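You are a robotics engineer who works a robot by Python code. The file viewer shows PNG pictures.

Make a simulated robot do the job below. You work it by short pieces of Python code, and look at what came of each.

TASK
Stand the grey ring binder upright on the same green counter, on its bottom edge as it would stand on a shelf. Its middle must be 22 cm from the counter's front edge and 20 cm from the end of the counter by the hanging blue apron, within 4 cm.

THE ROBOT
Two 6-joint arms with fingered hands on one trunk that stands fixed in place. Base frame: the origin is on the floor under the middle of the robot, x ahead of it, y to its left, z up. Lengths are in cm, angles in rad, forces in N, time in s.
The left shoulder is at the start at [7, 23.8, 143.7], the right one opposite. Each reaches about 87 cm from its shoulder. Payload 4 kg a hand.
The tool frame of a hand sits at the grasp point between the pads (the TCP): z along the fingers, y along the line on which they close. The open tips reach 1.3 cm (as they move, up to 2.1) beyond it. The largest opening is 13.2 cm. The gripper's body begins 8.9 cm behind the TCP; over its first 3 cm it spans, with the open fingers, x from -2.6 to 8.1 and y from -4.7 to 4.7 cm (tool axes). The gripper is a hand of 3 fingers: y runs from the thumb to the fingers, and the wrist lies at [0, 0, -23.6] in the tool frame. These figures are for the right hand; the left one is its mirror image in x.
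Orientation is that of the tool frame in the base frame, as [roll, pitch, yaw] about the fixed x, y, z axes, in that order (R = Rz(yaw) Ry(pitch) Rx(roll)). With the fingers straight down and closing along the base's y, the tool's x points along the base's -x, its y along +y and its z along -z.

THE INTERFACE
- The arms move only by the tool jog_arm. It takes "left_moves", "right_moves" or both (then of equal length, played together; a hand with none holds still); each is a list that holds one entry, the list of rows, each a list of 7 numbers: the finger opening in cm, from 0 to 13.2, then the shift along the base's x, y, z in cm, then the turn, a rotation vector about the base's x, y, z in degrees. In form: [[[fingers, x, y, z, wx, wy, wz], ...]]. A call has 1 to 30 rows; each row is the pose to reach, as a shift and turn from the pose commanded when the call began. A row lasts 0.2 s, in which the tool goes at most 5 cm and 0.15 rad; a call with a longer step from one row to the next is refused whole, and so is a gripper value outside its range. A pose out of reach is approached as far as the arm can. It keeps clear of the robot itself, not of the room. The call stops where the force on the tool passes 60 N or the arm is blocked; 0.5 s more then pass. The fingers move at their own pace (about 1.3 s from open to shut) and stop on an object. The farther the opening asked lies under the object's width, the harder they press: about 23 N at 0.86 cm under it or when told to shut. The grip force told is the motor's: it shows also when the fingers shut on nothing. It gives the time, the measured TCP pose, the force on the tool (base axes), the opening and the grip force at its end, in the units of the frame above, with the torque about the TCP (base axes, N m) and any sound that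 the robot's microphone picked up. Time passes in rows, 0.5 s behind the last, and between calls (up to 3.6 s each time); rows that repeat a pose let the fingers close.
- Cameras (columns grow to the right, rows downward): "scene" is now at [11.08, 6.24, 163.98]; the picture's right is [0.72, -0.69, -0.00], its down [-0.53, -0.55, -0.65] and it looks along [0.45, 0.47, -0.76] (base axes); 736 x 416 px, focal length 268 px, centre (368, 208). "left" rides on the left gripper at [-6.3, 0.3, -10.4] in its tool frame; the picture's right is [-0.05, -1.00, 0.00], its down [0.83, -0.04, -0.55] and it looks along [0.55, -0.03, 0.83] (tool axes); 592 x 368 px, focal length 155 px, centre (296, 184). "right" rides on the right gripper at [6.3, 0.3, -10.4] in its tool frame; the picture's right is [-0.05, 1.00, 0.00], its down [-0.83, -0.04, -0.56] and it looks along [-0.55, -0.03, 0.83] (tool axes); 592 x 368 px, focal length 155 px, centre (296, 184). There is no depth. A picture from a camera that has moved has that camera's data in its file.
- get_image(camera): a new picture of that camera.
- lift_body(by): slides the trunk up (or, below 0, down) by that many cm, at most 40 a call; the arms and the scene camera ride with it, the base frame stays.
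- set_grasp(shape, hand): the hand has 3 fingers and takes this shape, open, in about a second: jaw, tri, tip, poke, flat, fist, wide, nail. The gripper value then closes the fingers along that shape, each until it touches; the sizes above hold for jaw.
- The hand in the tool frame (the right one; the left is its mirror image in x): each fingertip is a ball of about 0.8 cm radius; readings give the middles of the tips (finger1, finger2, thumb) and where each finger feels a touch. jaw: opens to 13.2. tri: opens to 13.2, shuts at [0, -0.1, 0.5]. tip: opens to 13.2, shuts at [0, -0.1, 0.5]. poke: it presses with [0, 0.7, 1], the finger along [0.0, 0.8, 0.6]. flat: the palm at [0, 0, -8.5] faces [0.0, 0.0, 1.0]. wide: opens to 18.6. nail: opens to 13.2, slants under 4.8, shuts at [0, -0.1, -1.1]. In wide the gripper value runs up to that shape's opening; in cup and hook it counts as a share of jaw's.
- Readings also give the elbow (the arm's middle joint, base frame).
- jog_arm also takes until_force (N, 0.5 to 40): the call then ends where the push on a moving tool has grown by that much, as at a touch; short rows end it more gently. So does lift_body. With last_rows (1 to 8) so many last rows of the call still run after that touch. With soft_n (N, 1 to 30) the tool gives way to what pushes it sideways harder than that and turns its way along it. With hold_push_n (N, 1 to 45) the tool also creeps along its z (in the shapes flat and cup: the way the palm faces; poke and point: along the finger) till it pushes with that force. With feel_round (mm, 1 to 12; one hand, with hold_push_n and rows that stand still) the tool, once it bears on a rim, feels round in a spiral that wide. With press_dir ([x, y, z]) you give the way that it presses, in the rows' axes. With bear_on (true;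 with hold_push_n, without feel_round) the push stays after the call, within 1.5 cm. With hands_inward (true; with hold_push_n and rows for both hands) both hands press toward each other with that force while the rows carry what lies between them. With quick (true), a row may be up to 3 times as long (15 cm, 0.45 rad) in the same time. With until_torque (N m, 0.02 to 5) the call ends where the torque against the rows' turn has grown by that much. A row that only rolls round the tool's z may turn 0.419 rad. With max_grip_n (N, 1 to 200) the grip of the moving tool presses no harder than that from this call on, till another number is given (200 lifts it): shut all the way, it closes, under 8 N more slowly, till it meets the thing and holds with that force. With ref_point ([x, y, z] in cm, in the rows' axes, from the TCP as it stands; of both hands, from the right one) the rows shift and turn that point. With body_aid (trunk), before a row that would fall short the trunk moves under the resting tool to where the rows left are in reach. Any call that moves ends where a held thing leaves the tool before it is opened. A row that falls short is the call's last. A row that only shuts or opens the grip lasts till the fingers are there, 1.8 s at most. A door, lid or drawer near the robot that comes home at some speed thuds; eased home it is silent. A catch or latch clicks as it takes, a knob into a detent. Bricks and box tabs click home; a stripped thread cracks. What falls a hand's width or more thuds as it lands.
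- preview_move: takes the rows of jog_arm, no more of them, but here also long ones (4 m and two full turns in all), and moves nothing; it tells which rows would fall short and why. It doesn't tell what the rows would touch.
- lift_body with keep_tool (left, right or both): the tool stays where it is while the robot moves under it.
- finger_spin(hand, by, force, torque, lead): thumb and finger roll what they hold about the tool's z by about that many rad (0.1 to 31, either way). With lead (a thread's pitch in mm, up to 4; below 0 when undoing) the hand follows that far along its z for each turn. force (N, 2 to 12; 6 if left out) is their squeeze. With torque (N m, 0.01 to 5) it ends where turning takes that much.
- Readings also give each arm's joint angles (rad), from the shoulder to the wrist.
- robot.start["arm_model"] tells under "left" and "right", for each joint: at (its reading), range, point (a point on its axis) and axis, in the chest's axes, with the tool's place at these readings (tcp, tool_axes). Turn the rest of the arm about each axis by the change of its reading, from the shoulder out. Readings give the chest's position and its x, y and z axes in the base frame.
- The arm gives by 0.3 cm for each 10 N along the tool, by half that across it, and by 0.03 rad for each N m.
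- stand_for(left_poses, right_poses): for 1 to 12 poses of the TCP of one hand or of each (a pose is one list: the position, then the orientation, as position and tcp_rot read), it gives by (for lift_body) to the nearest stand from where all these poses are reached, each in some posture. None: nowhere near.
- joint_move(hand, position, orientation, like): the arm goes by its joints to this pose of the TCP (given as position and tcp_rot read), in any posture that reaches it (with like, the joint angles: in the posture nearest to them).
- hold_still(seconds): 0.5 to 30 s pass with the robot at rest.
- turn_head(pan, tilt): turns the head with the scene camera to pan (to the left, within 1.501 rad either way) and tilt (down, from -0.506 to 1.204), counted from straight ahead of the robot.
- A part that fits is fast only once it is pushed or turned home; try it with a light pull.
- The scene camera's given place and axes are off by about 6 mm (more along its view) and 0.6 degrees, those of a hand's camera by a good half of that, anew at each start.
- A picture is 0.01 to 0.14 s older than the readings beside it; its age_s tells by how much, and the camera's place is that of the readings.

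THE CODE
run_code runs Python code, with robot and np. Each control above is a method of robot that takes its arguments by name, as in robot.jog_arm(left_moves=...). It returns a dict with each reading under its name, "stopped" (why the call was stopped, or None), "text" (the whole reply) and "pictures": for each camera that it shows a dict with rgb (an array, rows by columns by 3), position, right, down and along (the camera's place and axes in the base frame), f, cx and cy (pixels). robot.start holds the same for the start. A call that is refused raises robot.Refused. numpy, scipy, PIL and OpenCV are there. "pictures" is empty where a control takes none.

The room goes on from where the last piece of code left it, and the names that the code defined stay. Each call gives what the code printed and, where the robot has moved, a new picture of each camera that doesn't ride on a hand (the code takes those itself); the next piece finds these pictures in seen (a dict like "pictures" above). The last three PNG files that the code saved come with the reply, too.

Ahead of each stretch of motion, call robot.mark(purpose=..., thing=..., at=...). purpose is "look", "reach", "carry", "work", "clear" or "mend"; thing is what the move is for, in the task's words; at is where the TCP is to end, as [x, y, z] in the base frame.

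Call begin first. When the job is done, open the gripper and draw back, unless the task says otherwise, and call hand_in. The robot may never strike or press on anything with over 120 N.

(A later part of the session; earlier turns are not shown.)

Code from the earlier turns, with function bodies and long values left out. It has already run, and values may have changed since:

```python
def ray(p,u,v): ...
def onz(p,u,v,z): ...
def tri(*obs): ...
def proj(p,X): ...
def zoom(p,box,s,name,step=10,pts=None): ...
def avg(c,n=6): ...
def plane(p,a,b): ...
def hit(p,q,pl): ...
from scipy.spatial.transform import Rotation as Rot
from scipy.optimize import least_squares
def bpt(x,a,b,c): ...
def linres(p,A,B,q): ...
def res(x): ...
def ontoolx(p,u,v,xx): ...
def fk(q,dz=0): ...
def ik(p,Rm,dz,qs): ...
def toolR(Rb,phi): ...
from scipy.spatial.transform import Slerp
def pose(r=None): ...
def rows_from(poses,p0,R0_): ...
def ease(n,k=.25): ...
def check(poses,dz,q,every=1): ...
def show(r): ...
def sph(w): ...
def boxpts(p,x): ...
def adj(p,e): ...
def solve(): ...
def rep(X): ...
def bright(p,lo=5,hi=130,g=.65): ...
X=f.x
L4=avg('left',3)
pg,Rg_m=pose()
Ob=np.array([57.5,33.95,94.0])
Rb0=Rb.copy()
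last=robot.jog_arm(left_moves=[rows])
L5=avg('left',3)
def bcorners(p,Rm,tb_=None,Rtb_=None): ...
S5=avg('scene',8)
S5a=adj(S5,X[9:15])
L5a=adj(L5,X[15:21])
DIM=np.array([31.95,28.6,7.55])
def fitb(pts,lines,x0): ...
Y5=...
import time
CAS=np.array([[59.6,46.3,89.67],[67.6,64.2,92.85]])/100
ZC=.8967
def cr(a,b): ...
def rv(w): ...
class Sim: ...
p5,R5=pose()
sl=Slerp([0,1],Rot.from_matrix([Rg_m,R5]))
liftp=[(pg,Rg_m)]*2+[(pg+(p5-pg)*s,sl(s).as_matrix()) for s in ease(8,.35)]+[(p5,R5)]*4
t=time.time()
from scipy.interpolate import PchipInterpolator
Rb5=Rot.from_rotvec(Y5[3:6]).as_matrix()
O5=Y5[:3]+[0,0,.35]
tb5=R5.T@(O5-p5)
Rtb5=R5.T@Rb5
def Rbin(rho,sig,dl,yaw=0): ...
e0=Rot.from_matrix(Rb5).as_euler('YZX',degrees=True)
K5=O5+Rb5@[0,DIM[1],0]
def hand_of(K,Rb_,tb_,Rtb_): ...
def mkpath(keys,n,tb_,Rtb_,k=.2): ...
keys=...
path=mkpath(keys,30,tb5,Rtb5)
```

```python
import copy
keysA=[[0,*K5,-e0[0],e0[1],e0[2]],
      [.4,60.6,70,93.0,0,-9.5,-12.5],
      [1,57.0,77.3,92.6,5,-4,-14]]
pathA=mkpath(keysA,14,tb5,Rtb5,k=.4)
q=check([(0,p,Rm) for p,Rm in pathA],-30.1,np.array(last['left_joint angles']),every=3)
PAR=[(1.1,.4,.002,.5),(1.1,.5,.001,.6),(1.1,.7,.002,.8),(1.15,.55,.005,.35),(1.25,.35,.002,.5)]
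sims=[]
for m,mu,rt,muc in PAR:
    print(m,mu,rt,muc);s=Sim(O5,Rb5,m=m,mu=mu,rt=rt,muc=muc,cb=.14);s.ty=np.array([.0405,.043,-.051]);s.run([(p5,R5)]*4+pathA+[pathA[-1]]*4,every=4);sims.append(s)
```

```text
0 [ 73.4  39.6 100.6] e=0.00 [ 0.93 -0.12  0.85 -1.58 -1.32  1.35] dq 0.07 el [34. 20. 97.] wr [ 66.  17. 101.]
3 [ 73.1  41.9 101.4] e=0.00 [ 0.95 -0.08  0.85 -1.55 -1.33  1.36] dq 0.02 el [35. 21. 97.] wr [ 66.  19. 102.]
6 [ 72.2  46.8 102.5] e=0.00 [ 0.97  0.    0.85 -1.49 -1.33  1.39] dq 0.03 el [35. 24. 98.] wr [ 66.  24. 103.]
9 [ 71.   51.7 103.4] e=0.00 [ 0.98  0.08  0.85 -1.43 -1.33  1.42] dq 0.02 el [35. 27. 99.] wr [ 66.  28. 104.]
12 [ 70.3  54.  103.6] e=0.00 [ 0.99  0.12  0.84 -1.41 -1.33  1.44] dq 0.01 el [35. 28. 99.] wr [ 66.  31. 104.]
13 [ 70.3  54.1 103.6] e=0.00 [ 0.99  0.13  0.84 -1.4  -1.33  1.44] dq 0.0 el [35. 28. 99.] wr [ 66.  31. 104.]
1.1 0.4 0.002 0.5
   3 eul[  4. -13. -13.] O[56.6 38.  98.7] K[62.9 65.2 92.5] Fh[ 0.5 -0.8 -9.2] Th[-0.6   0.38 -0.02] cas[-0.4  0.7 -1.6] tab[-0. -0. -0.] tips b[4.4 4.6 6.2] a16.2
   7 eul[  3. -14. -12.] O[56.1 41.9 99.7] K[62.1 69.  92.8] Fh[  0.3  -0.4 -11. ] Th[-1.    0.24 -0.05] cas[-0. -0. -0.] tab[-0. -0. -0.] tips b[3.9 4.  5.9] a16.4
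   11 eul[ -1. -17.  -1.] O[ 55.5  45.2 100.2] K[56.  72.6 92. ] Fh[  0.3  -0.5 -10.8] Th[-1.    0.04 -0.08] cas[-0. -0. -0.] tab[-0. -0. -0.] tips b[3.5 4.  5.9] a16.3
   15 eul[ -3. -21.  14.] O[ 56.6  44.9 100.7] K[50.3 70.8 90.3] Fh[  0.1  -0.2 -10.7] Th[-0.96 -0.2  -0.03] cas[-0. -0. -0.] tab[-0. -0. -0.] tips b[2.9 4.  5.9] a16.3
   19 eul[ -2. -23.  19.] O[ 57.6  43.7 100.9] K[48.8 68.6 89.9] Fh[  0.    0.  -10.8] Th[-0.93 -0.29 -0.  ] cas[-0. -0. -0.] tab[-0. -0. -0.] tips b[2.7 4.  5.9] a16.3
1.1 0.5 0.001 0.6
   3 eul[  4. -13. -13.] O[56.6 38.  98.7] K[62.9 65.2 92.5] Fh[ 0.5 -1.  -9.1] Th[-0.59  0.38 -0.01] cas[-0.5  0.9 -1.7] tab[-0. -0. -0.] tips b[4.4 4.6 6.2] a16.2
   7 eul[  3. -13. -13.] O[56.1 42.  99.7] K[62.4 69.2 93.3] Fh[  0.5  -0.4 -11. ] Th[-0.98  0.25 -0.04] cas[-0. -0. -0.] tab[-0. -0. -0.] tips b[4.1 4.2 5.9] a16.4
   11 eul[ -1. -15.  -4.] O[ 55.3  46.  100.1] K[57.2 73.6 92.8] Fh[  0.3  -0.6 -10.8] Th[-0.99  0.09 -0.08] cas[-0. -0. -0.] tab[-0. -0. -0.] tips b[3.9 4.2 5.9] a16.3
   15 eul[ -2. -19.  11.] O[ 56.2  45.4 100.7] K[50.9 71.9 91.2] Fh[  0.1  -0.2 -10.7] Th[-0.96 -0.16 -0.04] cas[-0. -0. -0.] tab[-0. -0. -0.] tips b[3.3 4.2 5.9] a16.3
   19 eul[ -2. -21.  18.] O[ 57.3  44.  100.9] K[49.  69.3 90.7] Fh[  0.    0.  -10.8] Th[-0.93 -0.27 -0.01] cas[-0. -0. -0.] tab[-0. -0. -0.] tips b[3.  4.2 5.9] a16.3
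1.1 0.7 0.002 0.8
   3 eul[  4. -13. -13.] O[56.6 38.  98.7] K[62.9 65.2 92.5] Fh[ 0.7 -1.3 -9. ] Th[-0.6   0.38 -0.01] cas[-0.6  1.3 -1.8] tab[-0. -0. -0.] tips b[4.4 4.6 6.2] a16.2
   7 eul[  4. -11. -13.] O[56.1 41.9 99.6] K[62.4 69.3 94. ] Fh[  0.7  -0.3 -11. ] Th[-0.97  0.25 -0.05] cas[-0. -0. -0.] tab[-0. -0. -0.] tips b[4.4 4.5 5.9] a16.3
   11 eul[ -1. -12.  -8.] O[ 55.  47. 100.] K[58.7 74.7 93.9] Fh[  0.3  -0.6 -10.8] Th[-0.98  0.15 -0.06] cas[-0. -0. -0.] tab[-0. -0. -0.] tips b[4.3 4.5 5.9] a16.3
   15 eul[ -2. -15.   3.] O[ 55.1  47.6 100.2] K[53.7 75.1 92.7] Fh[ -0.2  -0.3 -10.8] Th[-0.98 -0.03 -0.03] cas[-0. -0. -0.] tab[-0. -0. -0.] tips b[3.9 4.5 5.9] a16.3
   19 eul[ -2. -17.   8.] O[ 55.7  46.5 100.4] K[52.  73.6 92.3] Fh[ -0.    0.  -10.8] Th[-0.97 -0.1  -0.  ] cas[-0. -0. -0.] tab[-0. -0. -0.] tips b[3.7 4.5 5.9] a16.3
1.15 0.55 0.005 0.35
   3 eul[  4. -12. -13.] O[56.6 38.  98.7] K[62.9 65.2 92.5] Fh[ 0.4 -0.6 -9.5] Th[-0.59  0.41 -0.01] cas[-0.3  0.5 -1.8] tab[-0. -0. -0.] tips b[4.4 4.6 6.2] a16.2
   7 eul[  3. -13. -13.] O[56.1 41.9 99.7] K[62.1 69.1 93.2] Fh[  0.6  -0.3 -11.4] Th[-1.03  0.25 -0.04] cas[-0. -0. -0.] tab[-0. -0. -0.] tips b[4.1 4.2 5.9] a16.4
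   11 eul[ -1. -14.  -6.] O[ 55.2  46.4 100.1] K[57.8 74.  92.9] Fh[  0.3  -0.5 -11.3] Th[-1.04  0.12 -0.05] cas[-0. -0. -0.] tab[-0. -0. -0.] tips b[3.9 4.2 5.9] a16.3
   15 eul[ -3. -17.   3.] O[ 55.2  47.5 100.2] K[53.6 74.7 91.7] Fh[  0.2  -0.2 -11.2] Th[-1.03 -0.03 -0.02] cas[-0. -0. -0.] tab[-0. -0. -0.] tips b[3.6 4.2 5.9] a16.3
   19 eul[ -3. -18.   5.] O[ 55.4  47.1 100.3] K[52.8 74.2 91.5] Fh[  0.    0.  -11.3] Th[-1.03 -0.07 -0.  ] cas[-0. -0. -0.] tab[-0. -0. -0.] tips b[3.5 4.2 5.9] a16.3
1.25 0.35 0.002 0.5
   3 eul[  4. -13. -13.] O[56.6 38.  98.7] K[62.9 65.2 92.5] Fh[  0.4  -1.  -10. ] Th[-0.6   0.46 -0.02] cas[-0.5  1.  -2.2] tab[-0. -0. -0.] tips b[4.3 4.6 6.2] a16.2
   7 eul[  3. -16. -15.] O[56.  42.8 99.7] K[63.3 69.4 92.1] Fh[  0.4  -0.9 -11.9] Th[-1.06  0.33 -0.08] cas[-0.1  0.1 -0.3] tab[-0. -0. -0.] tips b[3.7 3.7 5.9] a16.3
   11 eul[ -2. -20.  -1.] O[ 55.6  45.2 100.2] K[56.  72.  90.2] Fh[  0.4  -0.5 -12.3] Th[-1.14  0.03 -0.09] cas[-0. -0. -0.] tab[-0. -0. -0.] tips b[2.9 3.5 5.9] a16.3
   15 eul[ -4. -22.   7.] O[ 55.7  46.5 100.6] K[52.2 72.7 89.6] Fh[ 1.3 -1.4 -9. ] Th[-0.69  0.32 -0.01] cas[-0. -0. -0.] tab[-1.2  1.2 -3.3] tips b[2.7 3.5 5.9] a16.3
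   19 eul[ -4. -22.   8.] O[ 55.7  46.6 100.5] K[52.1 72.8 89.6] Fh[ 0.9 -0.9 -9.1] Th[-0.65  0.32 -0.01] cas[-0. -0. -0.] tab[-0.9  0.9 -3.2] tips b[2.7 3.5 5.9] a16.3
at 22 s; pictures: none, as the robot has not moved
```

```python
keysA=[[0,*K5,-e0[0],e0[1],e0[2]],
      [.5,60.0,71.5,92.3,-3,-13,-14.5],
      [1,57.0,77.6,89.9,-1.5,-12,-19]]
pathA=mkpath(keysA,14,tb5,Rtb5,k=.4)
q=check([(0,p,Rm) for p,Rm in pathA],-30.1,np.array(last['left_joint angles']),every=3)
for m,mu,rt,muc in PAR:
    print(m,mu,rt,muc);s=Sim(O5,Rb5,m=m,mu=mu,rt=rt,muc=muc,cb=.14);s.ty=np.array([.0405,.043,-.051]);s.run([(p5,R5)]*4+pathA+[pathA[-1]]*4,every=4)
    ph,Rh=pathA[-1];tb_=Rh.T@(s.pt(0,0,0)-ph);Rtb_=Rh.T@s.R;e=Rot.from_matrix(s.R).as_euler('YZX',degrees=True);K=s.pt(0,1,0)
    kB=[[0,*K,-e[0],e[1],e[2]],[.3,K[0],K[1],89.6,26,e[1]*.65,e[2]*.8],[.65,K[0],K[1],89.6,58,e[1]*.2,e[2]*.4],[1,K[0],K[1],89.6,90,1.5,0]]
    pB=mkpath(kB,24,tb_,Rtb_);print(' B',e.round(1));s.run([pathA[-1]]+pB+[pB[-1]]*4,every=4)
check([(0,p,Rm) for p,Rm in pB],-30.1,q,every=4)
```

```text
0.07] cas[-0. -0. -0.] tab[-0.8  1.8 -3.2] tips b[4.2 4.2 5.9] a16.4
   7 eul[-23.  -8. -16.] O[51.8 51.9 93.8] K[59.4 79.1 89.6] Fh[ 0.8 -4.4 -3.7] Th[0.27 0.73 0.1 ] cas[-0. -0. -0.] tab[-0.7  4.3 -7.3] tips b[4.3 4.3 5.8] a16.4
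   11 eul[-42.  -3. -10.] O[54.4 51.  91.1] K[59.4 79.2 89.6] Fh[-0.1 -4.6 -3.2] Th[0.2  0.67 0.27] cas[-0. -0. -0.] tab[ 0.3  4.6 -7.7] tips b[4.5 4.4 5.8] a16.4
   15 eul[-60.  -1.  -5.] O[56.8 50.8 90. ] K[59.1 79.3 89.6] Fh[-6.1 -5.6 -2.9] Th[-0.03  1.02  0.15] cas[ 9.7  3.2 -1.5] tab[-3.3  1.9 -6.2] tips b[4.5 4.4 5.8] a16.6
   19 eul[-78.  -0.   0.] O[59.1 50.9 89.8] K[58.9 79.5 89.6] Fh[ -7.5 -10.2  -2.2] Th[-0.14  0.96  0.13] cas[10.7  4.3  2.2] tab[ -2.9   5.9 -10.9] tips b[4.6 4.4 5.8] a16.6
   23 eul[-86.  -1.   1.] O[59.7 51.1 89.9] K[59.  79.7 89.6] Fh[ -8.4 -11.3   1.3] Th[-0.12  1.13 -0.36] cas[ 7.5  4.5 -0.4] tab[  0.9   6.9 -11.7] tips b[4.6 4.4 5.9] a16.7
   27 eul[-86.  -1.   1.] O[59.6 51.1 89.9] K[59.  79.7 89.6] Fh[ -8.4 -11.3   1.2] Th[-0.12  1.12 -0.35] cas[ 7.5  4.4 -0.4] tab[  0.9   6.8 -11.6] tips b[4.6 4.4 5.9] a16.7
1.1 0.7 0.002 0.8
   3 eul[  4. -13. -13.] O[56.6 38.  98.7] K[62.9 65.2 92.5] Fh[ 0.7 -1.4 -8.8] Th[-0.57  0.39 -0.01] cas[-0.7  1.4 -1.9] tab[-0. -0. -0.] tips b[4.4 4.6 6.2] a16.2
   7 eul[  6. -12. -16.] O[55.2 42.6 99.7] K[62.7 69.5 93.6] Fh[  0.8  -0.3 -11. ] Th[-0.94  0.27 -0.04] cas[-0. -0. -0.] tab[-0. -0. -0.] tips b[4.4 4.5 5.9] a16.3
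   11 eul[  5. -16. -14.] O[ 52.8  48.8 100.4] K[59.7 75.4 92.7] Fh[  0.1  -0.4 -10.8] Th[-0.94  0.25 -0.03] cas[-0. -0. -0.] tab[-0. -0. -0.] tips b[4.4 4.5 5.9] a16.4
   15 eul[  3. -17. -17.] O[51.5 53.  99.7] K[59.5 79.1 91.2] Fh[-1.3 -2.5 -7.4] Th[-0.62 -0.19 -0.13] cas[-0. -0. -0.] tab[ 1.7  1.8 -3.2] tips b[4.5 4.5 5.9] a16.3
   19 eul[  3. -17. -17.] O[51.4 53.2 99.6] K[59.6 79.3 91.1] Fh[-1.7 -1.9 -7.5] Th[-0.6  -0.21 -0.12] cas[-0. -0. -0.] tab[ 1.7  1.8 -3.3] tips b[4.5 4.5 5.9] a16.3
 B [  2.7 -18.2 -16.5]
   3 eul[ -4. -17.  -9.] O[51.3 50.4 97.9] K[55.8 77.4 89.7] Fh[ 0.9 -1.5 -9.2] Th[-0.62  0.35 -0.05] cas[-0. -0. -0.] tab[-0.7  0.2 -1.1] tips b[4.2 4.5 5.9] a16.4
   7 eul[-22.  -9.  -8.] O[51.5 49.9 94.2] K[55.6 77.8 89.6] Fh[ 2.7 -8.2 -0.3] Th[0.47 0.94 0.18] cas[-0. -0. -0.] tab[ -2.5   8.2 -10.7] tips b[4.6 4.9 5.8] a16.4
   11 eul[-40.  -4.  -4.] O[53.4 49.5 91.7] K[55.6 77.9 89.6] Fh[ 1.2 -9.7  1. ] Th[0.39 0.92 0.46] cas[-0. -0. -0.] tab[ -1.    9.5 -12. ] tips b[4.9 5.2 5.8] a16.5
   15 eul[-59.  -2.   0.] O[55.8 49.7 90.4] K[55.7 78.3 89.6] Fh[-1.2 -9.1  0.6] Th[0.2  0.87 0.76] cas[-0. -0. -0.] tab[  1.6   8.9 -11.3] tips b[5.1 5.3 5.7] a16.5
   19 eul[-78.  -1.   4.] O[57.9 50.3 90.1] K[55.9 78.9 89.6] Fh[-2.  -6.6 -2. ] Th[-0.03  0.48  0.6 ] cas[-0. -0. -0.] tab[ 2.4  6.5 -8.6] tips b[5.2 5.3 5.7] a16.4
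   23 eul[-86.  -1.   6.] O[58.7 50.6 90.3] K[55.9 79.1 89.6] Fh[-1.7 -6.8 -2. ] Th[-0.03  0.18  0.39] cas[-0. -0. -0.] tab[ 1.9  6.7 -8.7] tips b[5.3 5.3 5.8] a16.4
   27 eul[-86.  -1.   6.] O[58.7 50.6 90.3] K[55.9 79.1 89.6] Fh[-1.8 -6.6 -2.1] Th[-0.03  0.16  0.4 ] cas[-0. -0. -0.] tab[ 1.8  6.6 -8.7] tips b[5.3 5.3 5.8] a16.4
1.15 0.55 0.005 0.35
   3 eul[  4. -13. -13.] O[56.6 38.  98.7] K[62.9 65.2 92.5] Fh[ 0.4 -0.7 -9.4] Th[-0.56  0.43 -0.01] cas[-0.3  0.6 -1.9] tab[-0. -0. -0.] tips b[4.4 4.6 6.2] a16.2
   7 eul[  5. -14. -15.] O[55.2 42.6 99.8] K[62.5 69.4 92.8] Fh[  1.   -0.3 -11.4] Th[-1.    0.29 -0.04] cas[-0. -0. -0.] tab[-0. -0. -0.] tips b[4.1 4.3 5.9] a16.3
   11 eul[  4. -17. -14.] O[ 52.9  48.8 100.4] K[59.7 75.3 92. ] Fh[ -0.1  -0.2 -11.2] Th[-0.94  0.16 -0.02] cas[-0. -0. -0.] tab[-0.   0.1 -0.4] tips b[4.2 4.3 5.9] a16.3
   15 eul[  1. -18. -20.] O[51.5 54.  99.3] K[61.  79.4 90.3] Fh[-0.9 -1.2 -7.4] Th[-0.51 -0.38 -0.08] cas[-0. -0. -0.] tab[ 0.9  1.  -3.8] tips b[4.3 4.2 5.9] a16.3
   19 eul[  1. -19. -21.] O[51.4 54.2 99.2] K[61.  79.5 90.1] Fh[-0.8 -0.7 -7.6] Th[-0.51 -0.38 -0.07] cas[-0. -0. -0.] tab[ 0.8  0.9 -3.7] tips b[4.3 4.2 5.9] a16.3
 B [  1.  -21.1 -18.2]
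   3 eul[ -5. -17. -15.] O[51.2 52.2 97.8] K[58.4 78.6 89.6] Fh[ 0.6 -1.1 -7.7] Th[-0.24  0.57 -0.03] cas[-0. -0. -0.] tab[-0.5  1.2 -3.6] tips b[4.1 4.2 5.9] a16.4
   7 eul[-23.  -9. -14.] O[51.7 51.3 94.1] K[58.4 78.8 89.6] Fh[ 0.2 -2.6 -4.3] Th[0.39 0.84 0.14] cas[-0. -0. -0.] tab[-0.1  2.5 -7.1] tips b[4.3 4.4 5.8] a16.5
   11 eul[-41.  -3.  -9.] O[54.1 50.6 91.4] K[58.4 78.8 89.6] Fh[-1.1 -2.1 -4.4] Th[0.34 0.82 0.4 ] cas[-0. -0. -0.] tab[ 1.3  2.1 -7. ] tips b[4.5 4.6 5.8] a16.5
   15 eul[-61.  -1.  -4.] O[57.  50.6 90. ] K[58.8 79.1 89.6] Fh[-1.3 -1.3 -5.5] Th[0.13 0.56 0.38] cas[-0. -0. -0.] tab[ 1.6  1.2 -5.8] tips b[4.6 4.6 5.8] a16.5
   19 eul[-79.  -1.   1.] O[59.3 50.8 90. ] K[58.8 79.4 89.6] Fh[-3.3 -3.1 -4.9] Th[0.02 0.46 0.17] cas[4.  0.9 0.3] tab[-0.5  2.2 -6.5] tips b[4.7 4.5 5.8] a16.5
   23 eul[-86.  -1.   2.] O[59.6 50.9 90.1] K[58.8 79.5 89.6] Fh[-6.3 -4.4 -5.5] Th[ 0.03  0.87 -0.62] cas[7.1 2.  1.5] tab[-0.7  2.5 -7.3] tips b[4.7 4.5 5.9] a16.5
   27 eul[-86.  -1.   2.] O[59.6 50.9 90.1] K[58.8 79.5 89.6] Fh[-6.3 -4.4 -5.5] Th[ 0.03  0.86 -0.61] cas[7.  2.  1.5] tab[-0.7  2.4 -7.2] tips b[4.7 4.5 5.9] a16.5
1.25 0.35 0.002 0.5
   3 eul[  4. -13. -13.] O[56.6 38.  98.8] K[62.9 65.2 92.5] Fh[ 0.5 -1.1 -9.9] Th[-0.56  0.48 -0.02] cas[-0.6  1.  -2.4] tab[-0. -0. -0.] tips b[4.4 4.6 6.2] a16.2
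   7 eul[  4. -16. -22.] O[55.2 44.6 99.5] K[65.5 70.2 91.8] Fh[ -0.5  -0.6 -10.6] Th[-0.85  0.12 -0.05] cas[-0. -0. -0.] tab[ 0.6  0.6 -1.7] tips b[4.  3.8 5.9] a16.3
   11 eul[  0. -20. -36.] O[53.5 54.9 99.5] K[69.1 76.8 89.7] Fh[ 0.2 -2.  -9.5] Th[-0.55  0.35 -0.15] cas[-0. -0. -0.] tab[-0.   1.2 -2.6] tips b[3.9 3.2 5.9] a16.4
   15 eul[ -0. -19. -38.] O[52.4 59.2 99. ] K[69.1 80.4 89.6] Fh[-0.  -3.1 -6.2] Th[ 0.25  0.46 -0.07] cas[-0. -0. -0.] tab[ 0.1  2.9 -5.9] tips b[4.3 3.4 5.8] a16.5
   19 eul[ -0. -19. -38.] O[52.3 59.4 99. ] K[69.1 80.6 89.6] Fh[-0.  -2.5 -6.4] Th[ 0.26  0.45 -0.06] cas[-0. -0. -0.] tab[ 0.1  2.5 -5.9] tips b[4.3 3.5 5.8] a16.5
 B [ -0.1 -38.4 -19.1]
   3 eul[ -6. -14. -36.] O[52.6 58.3 96.6] K[69.1 80.6 89.6] Fh[ 0.1 -2.7 -6.9] Th[ 0.21  0.64 -0.05] cas[-0. -0. -0.] tab[-0.1  2.6 -5.3] tips b[4.3 3.5 5.8] a16.5
   7 eul[-16.  -4. -30.] O[53.9 56.6 93.1] K[68.2 81.3 91.1] Fh[-0.5  1.5 -2.7] Th[ 0.09  1.55 -0.13] cas[ 0.5 -1.6 -9.7] tab[-0. -0. -0.] tips b[4.3 3.4 5.9] a17.4
   11 eul[-25.   5. -18.] O[55.8 55.5 91.5] K[64.8 82.6 94.2] Fh[-7.5  5.2 -4.3] Th[0.11 1.9  0.16] cas[ 7.6 -4.9 -8.2] tab[-0. -0. -0.] tips b[4.5 3.4 5.6] a19.0
   15 eul[-40.  12.  -6.] O[57.9 55.2 90.1] K[60.7 83.1 96. ] Fh[-6.1 -5.5  9. ] Th[0.01 2.85 1.03] cas[  6.5   5.4 -21.4] tab[-0. -0. -0.] tips b[4.8 3.6 5.3] a19.7
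   19 eul[-53.  12.   2.] O[58.9 55.2 89.5] K[57.7 83.2 95.3] Fh[-14.3   3.8  18.3] Th[-0.74  4.61 -0.44] cas[ 0.9  0.4 -1.7] tab[ 13.8  -4.2 -28.8] tips b[4.8 3.3 5.3] a20.0
   23 eul[-58.  10.   4.] O[59.  55.2 89.4] K[57.  83.3 94.5] Fh[-17.8   5.2  29.2] Th[-0.98  5.39 -0.6 ] cas[-0. -0. -0.] tab[ 17.8  -5.1 -41.4] tips b[4.4 2.9 5.3] a20.0
   27 eul[-58.  10.   4.] O[59.  55.2 89.4] K[57.  83.2 94.5] Fh[-17.7   5.2  29. ] Th[-0.98  5.38 -0.6 ] cas[-0. -0. -0.] tab[ 17.7  -5.2 -41.3] tips b[4.4 2.9 5.3] a20.0
0 [ 68.3  53.6 101.3] e=0.00 [ 0.79  0.16  1.21 -1.16 -1.3   1.13] dq 0.01 el [32. 29. 94.] wr [ 61.  31. 104.]
4 [ 68.7  53.4 100.9] e=0.00 [ 0.85  0.13  1.05 -1.32 -1.32  1.47] dq 0.13 el [33. 28. 95.] wr [ 63.  30. 103.]
8 [ 69.5  53.6 101.3] e=0.00 [ 1.09  0.1   0.6  -1.47 -1.43  2.05] dq 0.16 el [ 37.  27. 101.] wr [ 68.  30. 102.]
12 [ 70.3  54.5 103.2] e=2.41 [ 1.36  0.11  0.19 -1.44 -1.52  2.55] dq 0.07 el [ 39.  27. 110.] wr [ 70.  31. 106.]
16 [ 68.8  55.7 105.3] e=2.57 [ 1.43  0.14  0.19 -1.32 -1.59  2.82] dq 0.07 el [ 39.  28. 112.] wr [ 70.  33. 111.]
20 [ 66.   56.6 106.3] e=0.62 [ 1.42  0.17  0.32 -1.2  -1.65  3.  ] dq 0.1 el [ 39.  29. 112.] wr [ 70.  35. 115.]
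23 [ 65.2  56.7 106.4] e=0.20 [ 1.36  0.19  0.47 -1.16 -1.68  3.  ] dq 0.02 el [ 38.  30. 110.] wr [ 69.  35. 115.]
at 22 s; pictures: none, as the robot has not moved
```

```python
import inspect
class Sim2(Sim):
    def step(s,p,Rh,dt):
        Sim.step(s,p,Rh,dt)
        s.w=s.w+s.R@((s.R.T@(s.w*.07))/s.I)*dt   # less numerical damping
rng=np.random.default_rng(0);ENS=[]
er=Rot.from_rotvec(Y5[3:6]).as_euler('yxz',degrees=True)
t=time.time()
while time.time()-t<50:
    par=dict(m=rng.uniform(1.07,1.3),mu=rng.uniform(.35,.85),rt=rng.uniform(0,.005),muc=rng.uniform(.3,.8),cb=rng.uniform(.125,.155))
    da=rng.uniform(-.3,.8)
    s=Sim2(Ob+[da,0,.1],Rb0,**par);s.run(liftp[1:])
    e=Rot.from_matrix(s.R).as_euler('yxz',degrees=True)
    c=np.sum(((e-er)/[1.5,1.5,4])**2)+((s.Fh[2]+10.46)/.4)**2+((s.Th[0]+.82)/.06)**2+((s.Th[1]-.29)/.06)**2
    ENS.append((c,par,da,s))
ENS.sort(key=lambda x:x[0]);print(len(ENS))
for c,par,da,s in ENS[:8]:print(round(c,1),{k:round(v,3) for k,v in par.items()},round(da,2),'\n    ',s.line())
```

```text
73
7.1 {'m': 1.267, 'mu': 0.367, 'rt': 0.004, 'muc': 0.388, 'cb': 0.151} 0.3 
     eul[  5. -11.  -8.] O[57.5 36.7 98.8] K[61.6 64.5 93.3] Fh[  0.    0.5 -10.8] Th[-0.82  0.4  -0.04] cas[-0.  -0.5 -1.6] tab[-0. -0. -0.] tips b[4.1 4.6 5.8] a15.6
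10.9 {'m': 1.192, 'mu': 0.463, 'rt': 0.004, 'muc': 0.385, 'cb': 0.142} 0.29 
     eul[  3. -10.  -9.] O[57.4 36.6 98. ] K[61.6 64.5 93.1] Fh[  0.1   0.1 -11.2] Th[-0.94  0.27 -0.03] cas[-0.1 -0.1 -0.5] tab[-0. -0. -0.] tips b[4.3 4.8 5.8] a15.6
15.6 {'m': 1.274, 'mu': 0.463, 'rt': 0.001, 'muc': 0.444, 'cb': 0.143} 0.31 
     eul[  3. -10.  -8.] O[57.5 36.6 98.2] K[61.6 64.4 93.2] Fh[ -0.    0.3 -11.7] Th[-0.93  0.32 -0.01] cas[ 0.  -0.3 -0.8] tab[-0. -0. -0.] tips b[4.3 4.8 5.9] a15.5
17.4 {'m': 1.092, 'mu': 0.352, 'rt': 0.002, 'muc': 0.795, 'cb': 0.133} 0.61 
     eul[  3. -10.  -0.] O[58.4 34.3 98.2] K[58.5 62.5 93.3] Fh[ -0.    0.2 -10.3] Th[-0.8   0.16 -0.  ] cas[ 0.  -0.2 -0.4] tab[-0. -0. -0.] tips b[4.1 4.9 5.8] a15.3
17.6 {'m': 1.072, 'mu': 0.533, 'rt': 0.0, 'muc': 0.626, 'cb': 0.133} 0.47 
     eul[  1.  -7. -11.] O[57.5 37.  97.3] K[62.6 64.9 94. ] Fh[ -0.    0.  -10.5] Th[-0.84  0.24  0.  ] cas[-0. -0. -0.] tab[-0. -0. -0.] tips b[4.9 5.3 5.8] a15.4
19.7 {'m': 1.163, 'mu': 0.449, 'rt': 0.0, 'muc': 0.59, 'cb': 0.134} 0.44 
     eul[  2. -10.  -3.] O[57.9 35.1 97.9] K[59.6 63.3 93.2] Fh[ -0.   -0.  -11.2] Th[-0.92  0.17 -0.  ] cas[-0.   0.  -0.2] tab[-0. -0. -0.] tips b[4.3 4.9 5.9] a15.4
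22.0 {'m': 1.111, 'mu': 0.544, 'rt': 0.0, 'muc': 0.663, 'cb': 0.128} 0.13 
     eul[ 2. -6. -9.] O[57.1 36.8 97.5] K[61.5 64.9 94.3] Fh[ -0.    0.  -10.9] Th[-0.85  0.17  0.  ] cas[-0. -0. -0.] tab[-0. -0. -0.] tips b[4.6 5.1 5.6] a15.8
22.4 {'m': 1.19, 'mu': 0.394, 'rt': 0.005, 'muc': 0.586, 'cb': 0.125} 0.55 
     eul[  3. -10.  -2.] O[58.2 34.6 98. ] K[58.9 62.8 93.2] Fh[  0.    0.  -11.5] Th[-0.84  0.16 -0.01] cas[-0.  -0.  -0.2] tab[-0. -0. -0.] tips b[4.2 4.9 5.8] a15.3
at 22 s; pictures: none, as the robot has not moved
```

```python
PARS=[(ENS[i][1],ENS[i][2]) for i in (0,1,2,4,5)]
def mk(par,da):
    s=Sim2(O5+Rb5[:,0]*(da+.25),Rb5,**par);s.ty=np.array([.0405,.043,-.051]);s.run([(p5,R5)]*3);return s
base=[mk(*p) for p in PARS]
for s in base:print(s.line())
VAR={'a':[[.5,59.3,71.5,92.3,-1.5,-11,-14],[1,56.8,77.6,89.9,1.5,-9,-18]],
     'b':[[.5,59.3,71.5,92.3,0,-11,-14],[1,56.8,77.6,89.9,3,-9,-18]],
     'c':[[.5,59.3,72,92.0,-1,-11,-15],[1,57.5,78.5,89.9,5,-9,-18]]}
END={}
for k,v in VAR.items():
    pa=mkpath([[0,*K5,-e0[0],e0[1],e0[2]]]+v,12,tb5,Rtb5,k=.4);print(k,pa[-1][0].round(1));END[k]=[]
    for s in base:
        s=copy.deepcopy(s);s.run([(p5,R5)]+pa+[pa[-1]]*4);print('  ',s.line());END[k].append(s)
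```

```text
eul[  4. -13. -13.] O[57.2 37.8 98.8] K[63.5 65.  92.5] Fh[ -1.4   3.6 -10.6] Th[-0.44  0.63 -0.  ] cas[ 0.8 -3.7 -1.7] tab[-0. -0. -0.] tips b[4.3 4.5 6.2] a15.7
eul[  4. -12. -13.] O[57.1 37.8 98.6] K[63.5 65.  92.5] Fh[ -0.7   3.1 -10.4] Th[-0.45  0.49 -0.01] cas[ 0.8 -3.2 -1.1] tab[-0. -0. -0.] tips b[4.4 4.6 6.2] a15.6
eul[  4. -12. -13.] O[57.2 37.8 98.7] K[63.5 65.  92.5] Fh[ -1.4   3.7 -10.9] Th[-0.44  0.56 -0.01] cas[ 0.6 -3.4 -1.8] tab[-0. -0. -0.] tips b[4.3 4.6 6.2] a15.6
eul[  4. -12. -13.] O[57.3 37.8 98.6] K[63.8 65.  92.6] Fh[ -0.5   4.4 -10.1] Th[-0.38  0.4  -0.  ] cas[ 1.2 -4.8 -0.1] tab[-0. -0. -0.] tips b[4.4 4.6 6.1] a15.4
eul[  4. -12. -13.] O[57.3 37.8 98.6] K[63.7 65.  92.5] Fh[ -1.2   4.3 -10.8] Th[-0.39  0.46 -0.  ] cas[ 1.2 -4.4 -0.3] tab[-0. -0. -0.] tips b[4.4 4.6 6.2] a15.5
a [ 68.7  54.  101.6]
   eul[ -0. -20. -23.] O[52.5 55.1 99.3] K[63.  79.9 89.6] Fh[ 0.6 -1.8 -6.3] Th[ 0.15  0.62 -0.08] cas[-0. -0. -0.] tab[-0.7  1.8 -6.1] tips b[3.8 3.5 5.9] a15.9
   eul[  0. -20. -10.] O[52.8 51.3 99.3] K[57.5 77.8 89.7] Fh[-0.3 -0.8 -8.6] Th[-0.56 -0.18 -0.1 ] cas[-0. -0. -0.] tab[ 0.3  0.8 -3. ] tips b[3.9 4.1 5.9] a15.7
   eul[ -0. -20. -16.] O[52.5 53.  99.3] K[59.9 78.9 89.6] Fh[ 0.6 -1.5 -7.7] Th[-0.2   0.3  -0.12] cas[-0. -0. -0.] tab[-0.6  1.4 -4.7] tips b[3.9 3.9 5.9] a15.8
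   eul[  2. -18.  -4.] O[53.3 49.6 99.6] K[55.2 76.7 90.5] Fh[-0.2 -0.3 -9.6] Th[-0.7   0.01 -0.02] cas[-0. -0. -0.] tab[ 0.2  0.3 -1. ] tips b[4.  4.4 5.9] a15.6
   eul[  0. -19. -11.] O[52.9 51.5 99.3] K[57.9 78.  89.8] Fh[-0.7 -1.1 -8.9] Th[-0.6  -0.17 -0.1 ] cas[-0. -0. -0.] tab[ 0.7  1.1 -2.6] tips b[3.9 4.  5.9] a15.6
b [ 68.4  54.  101.9]
   eul[ -0. -21. -11.] O[52.5 51.7 99.7] K[57.6 77.9 89.6] Fh[ 0.6 -2.1 -5.6] Th[ 0.07  0.5  -0.04] cas[-0. -0. -0.] tab[-0.7  2.  -6.8] tips b[3.6 3.8 5.9] a15.8
   eul[ -0. -21.  -3.] O[53.  49.3 99.7] K[54.4 76.  89.7] Fh[ 0.3 -1.3 -6.8] Th[-0.16  0.12 -0.06] cas[-0. -0. -0.] tab[-0.3  1.1 -4.9] tips b[3.6 4.1 5.9] a15.8
   eul[ -0. -21.  -3.] O[53.  49.5 99.8] K[54.6 76.2 89.6] Fh[ 0.4 -2.6 -5.3] Th[ 0.09  0.24 -0.02] cas[-0. -0. -0.] tab[-0.4  2.5 -7.2] tips b[3.6 4.1 5.9] a15.7
   eul[  1. -20.   2.] O[53.6 48.1 99.8] K[52.8 75.  90.1] Fh[-0.1 -0.1 -9.7] Th[-0.72 -0.03  0.  ] cas[-0. -0. -0.] tab[ 0.1  0.1 -0.8] tips b[3.7 4.4 5.9] a15.6
   eul[  0. -21.  -3.] O[53.2 49.2 99.7] K[54.4 76.  89.7] Fh[-0.3 -1.7 -7.4] Th[-0.32 -0.08 -0.08] cas[-0. -0. -0.] tab[ 0.4  1.6 -4. ] tips b[3.6 4.1 5.9] a15.6
c [ 68.7  54.9 102.3]
   eul[ -3. -19. -23.] O[52.6 55.6 99.1] K[63.  80.5 89.6] Fh[ 0.7 -1.6 -6.9] Th[ 0.06  0.78 -0.09] cas[-0. -0. -0.] tab[-0.7  1.6 -5.5] tips b[3.7 3.4 5.9] a15.9
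   eul[ -1. -21.  -1.] O[53.5 49.6 99.9] K[54.  76.3 89.6] Fh[ 1.  -1.3 -6.3] Th[-0.08  0.78 -0.02] cas[-0. -0. -0.] tab[-1.   1.3 -5.4] tips b[3.5 4.1 5.9] a15.8
   eul[ -1. -21.  -5.] O[53.2 50.7 99.9] K[55.5 77.3 89.6] Fh[ 1.4 -1.9 -6.4] Th[-0.01  0.83 -0.08] cas[-0. -0. -0.] tab[-1.4  1.9 -6.1] tips b[3.5 4.  5.9] a15.8
   eul[ -0. -21.   8.] O[ 54.7  47.4 100.1] K[51.2 73.7 89.7] Fh[ -0.    0.1 -10. ] Th[-0.75  0.01  0.01] cas[-0. -0. -0.] tab[ 0.1 -0.1 -0.5] tips b[3.5 4.4 5.9] a15.6
   eul[ -1. -21.  -2.] O[53.6 49.9 99.9] K[54.5 76.6 89.6] Fh[ 1.6 -2.1 -6.2] Th[-0.1   0.68 -0.05] cas[-0. -0. -0.] tab[-1.6  2.1 -5.2] tips b[3.5 4.1 5.9] a15.7
at 22 s; pictures: none, as the robot has not moved
```

```python
pa=mkpath([[0,*K5,-e0[0],e0[1],e0[2]]]+VAR['b'],13,tb5,Rtb5,k=.4)
rows=rows_from([(0,p,Rm) for p,Rm in pa],p5,R5);rows+=[rows[-1]]*2
pv=robot.preview_move(left_moves=[rows])['text'];print(pv)
if 'every row' in pv:
    robot.mark(purpose="carry",thing="grey ring binder",at=pa[-1][0].round(1).tolist())
    last=robot.jog_arm(left_moves=[rows]);show(last);print([l for l in last['text'].split('\n') if 'sound' in l or 'heard' in l])
    L6=avg('left',3);S6=avg('scene',6)
    zoom(L6,(0,0,592,368),2,'l.png',step=50)
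    zoom(bright(S6,5,190,.85),(290,20,480,150),8,'s.png',pts=[proj(adj(S6,X[9:15]),v) for v in bcorners(*pose(),tb5,Rtb5).values()])
```

```text
every row is in reach
left fingertips at the last pose, as now bent (base frame): [[69.3, 54.7, 105.8], [66.9, 55.3, 105.7], [68.9, 53.7, 97.0]]
stopped None
t 24.6
left_position [68.27, 53.93, 101.79]
left_tcp_rot [1.656, 0.113, 2.884]
left_force [0.6, -0.9, -9.7]
left_mean force [0.01, -0.35, -9.63]
left_wrist_torque [-0.48, 0.44, -0.01]
left_finger_gap 7.04
left_finger_force 23.0
left_shape jaw
left_fingertips [[-1.19, 3.84, 0.61], [1.23, 4.24, 0.59], [-0.01, -4.97, 0.33]]
left_touch [[-1.1, 3.39, 0.47], [1.18, 3.56, 0.4], [-0.03, -4.44, 0.54]]
left_joint angles [0.799, 0.161, 0.0, 1.203, -1.229, -1.309, 1.213]
left_elbow [31.87, 29.11, 93.65]
left joints allow a turn about the tool's z of [4.189, -1.745]
chest position [0.65, 0.18, 113.63]
[]
at 25 s; pictures: scene, l.png, s.png
```

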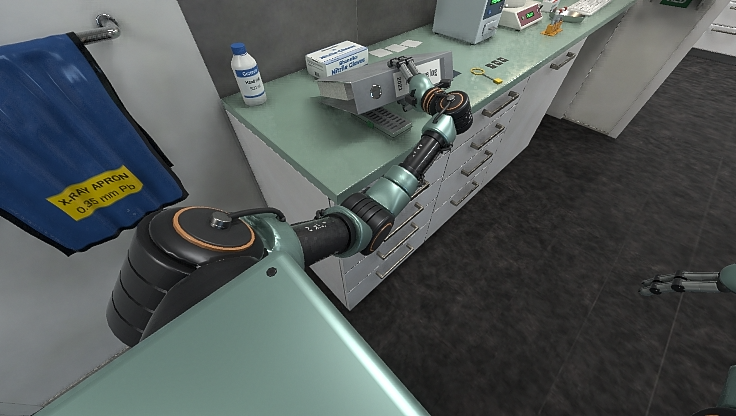

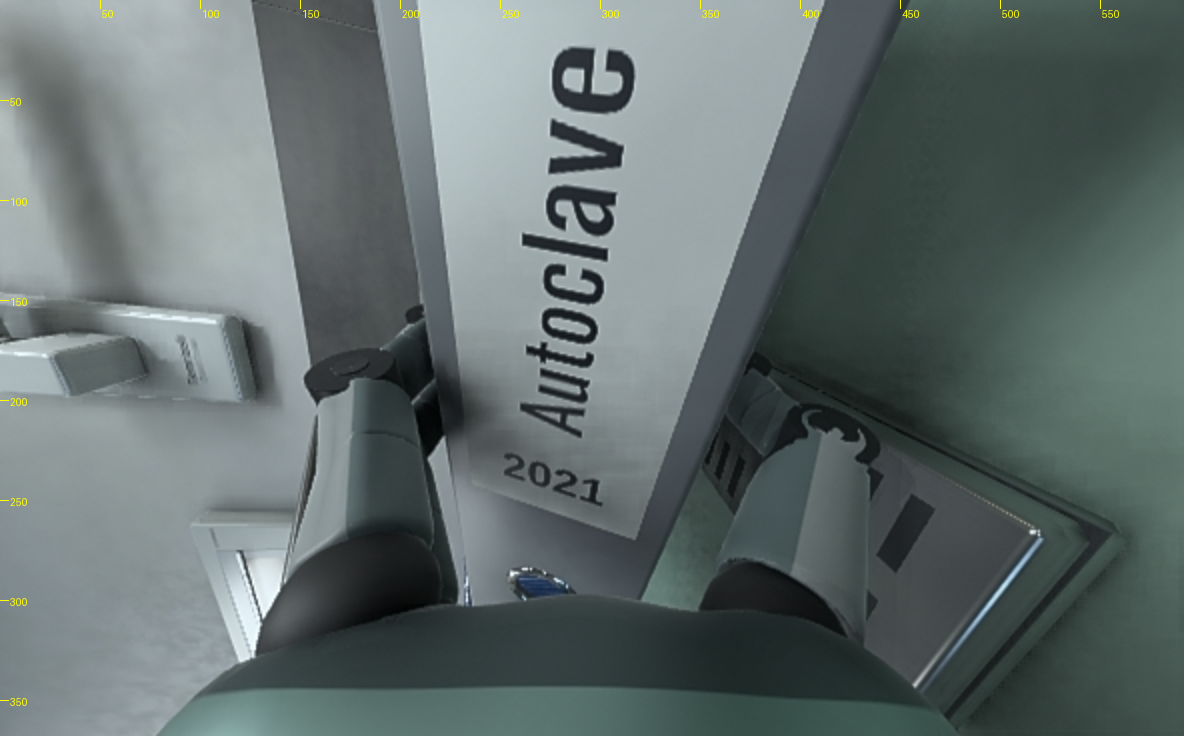

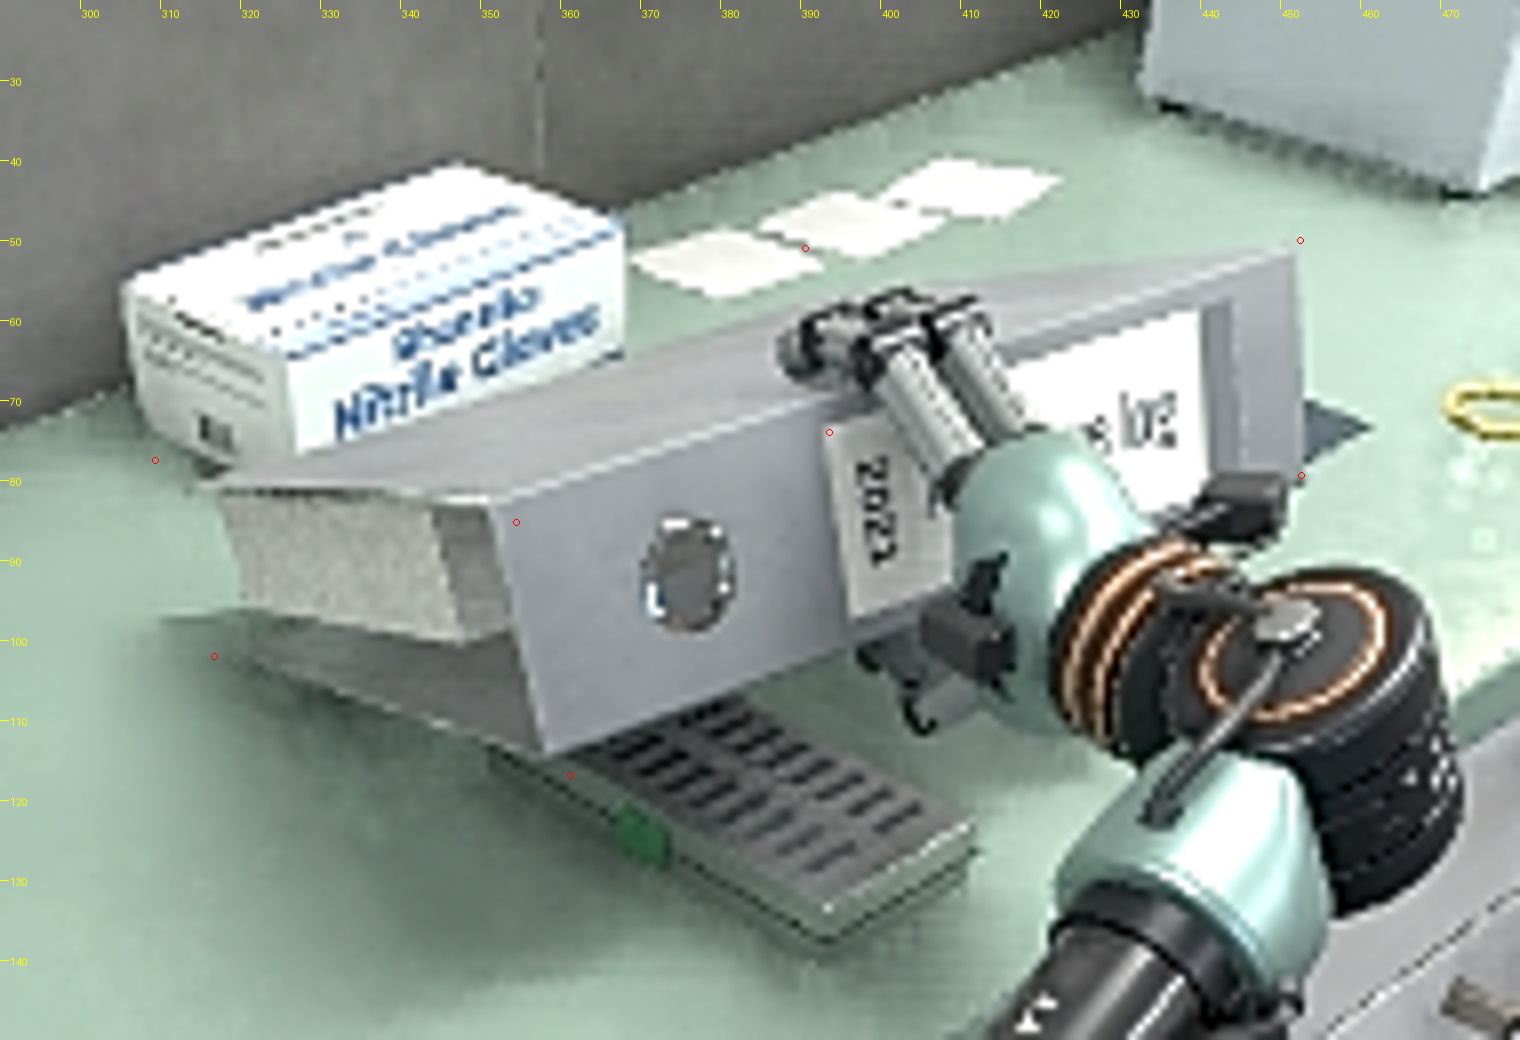

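```python
S6a=adj(S6,X[9:15]);L6a=adj(L6,X[15:21])
Y6=fitb([(S6a,(0,0,1),(351.3,82.8)),(S6a,(0,0,0),(358.3,114.3)),(S6a,(1,0,1),(451.7,51)),(S6a,(1,0,0),(453,80.5))],
 [(S6a,(0,0,1),(0,1,1),(320,81)),(S6a,(0,0,0),(0,1,0),(330,105)),(S6a,(0,1,1),(1,1,1),(345,72)),(S6a,(0,1,1),(1,1,1),(385,60)),
  (L6a,(.3,0,1),(.7,0,1),(187.5,0)),(L6a,(.3,0,1),(.7,0,1),(233.5,300)),(L6a,(.3,0,0),(.7,0,0),(450,0)),(L6a,(.3,0,0),(.7,0,0),(320,298))],np.r_[52,51,99,-.3,0,-.2])
print(Rot.from_rotvec(Y6[3:6]).as_euler('YZX',degrees=True))
zoom(bright(S6,20,150,.9),(300,65,375,125),18,'s.png',step=5,pts=[proj(S6a,bpt(Y6,a,b,c)) for a in(0,1) for b in (0,1) for c in (0,1)])
for q,z in [((393.3,133.3),92.8),((411.3,123),92.8)]:print(onz(S6a,*q,z).round(1))
print(tri((S6a,411.3,123),(L6a,519,267)))
```

```text
res [-0.2 -0.9 -0.  -0.1  0.7 -0.2  0.4 -0.1 -0.1  2.3  0.9  0.5 -0.1 -0.2
 -0.1  0.1]
euler [-20.6  -1.5 -11.8]
(0, 0, 0) [51.7 51.7 99. ]
(1, 0, 0) [82.9 45.1 99.8]
(1, 1, 0) [88.7 71.3 89.8]
(0, 1, 0) [57.4 77.8 89. ]
(0, 0, 1) [ 52.1  54.3 106.1]
(1, 0, 1) [ 83.3  47.7 106.9]
(1, 1, 1) [89.1 73.9 96.9]
(0, 1, 1) [57.8 80.4 96. ]
(0.5, 0.5, 0.5) [70.4 62.8 97.9]
[ -1.54140858 -11.84488572 -20.87449028]
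[59.  45.9 92.8]
[66.4 45.8 92.8]
(array([67.1 , 46.3 , 92.27]), [0.0, 0.0])
at 25 s; pictures: s.png
```

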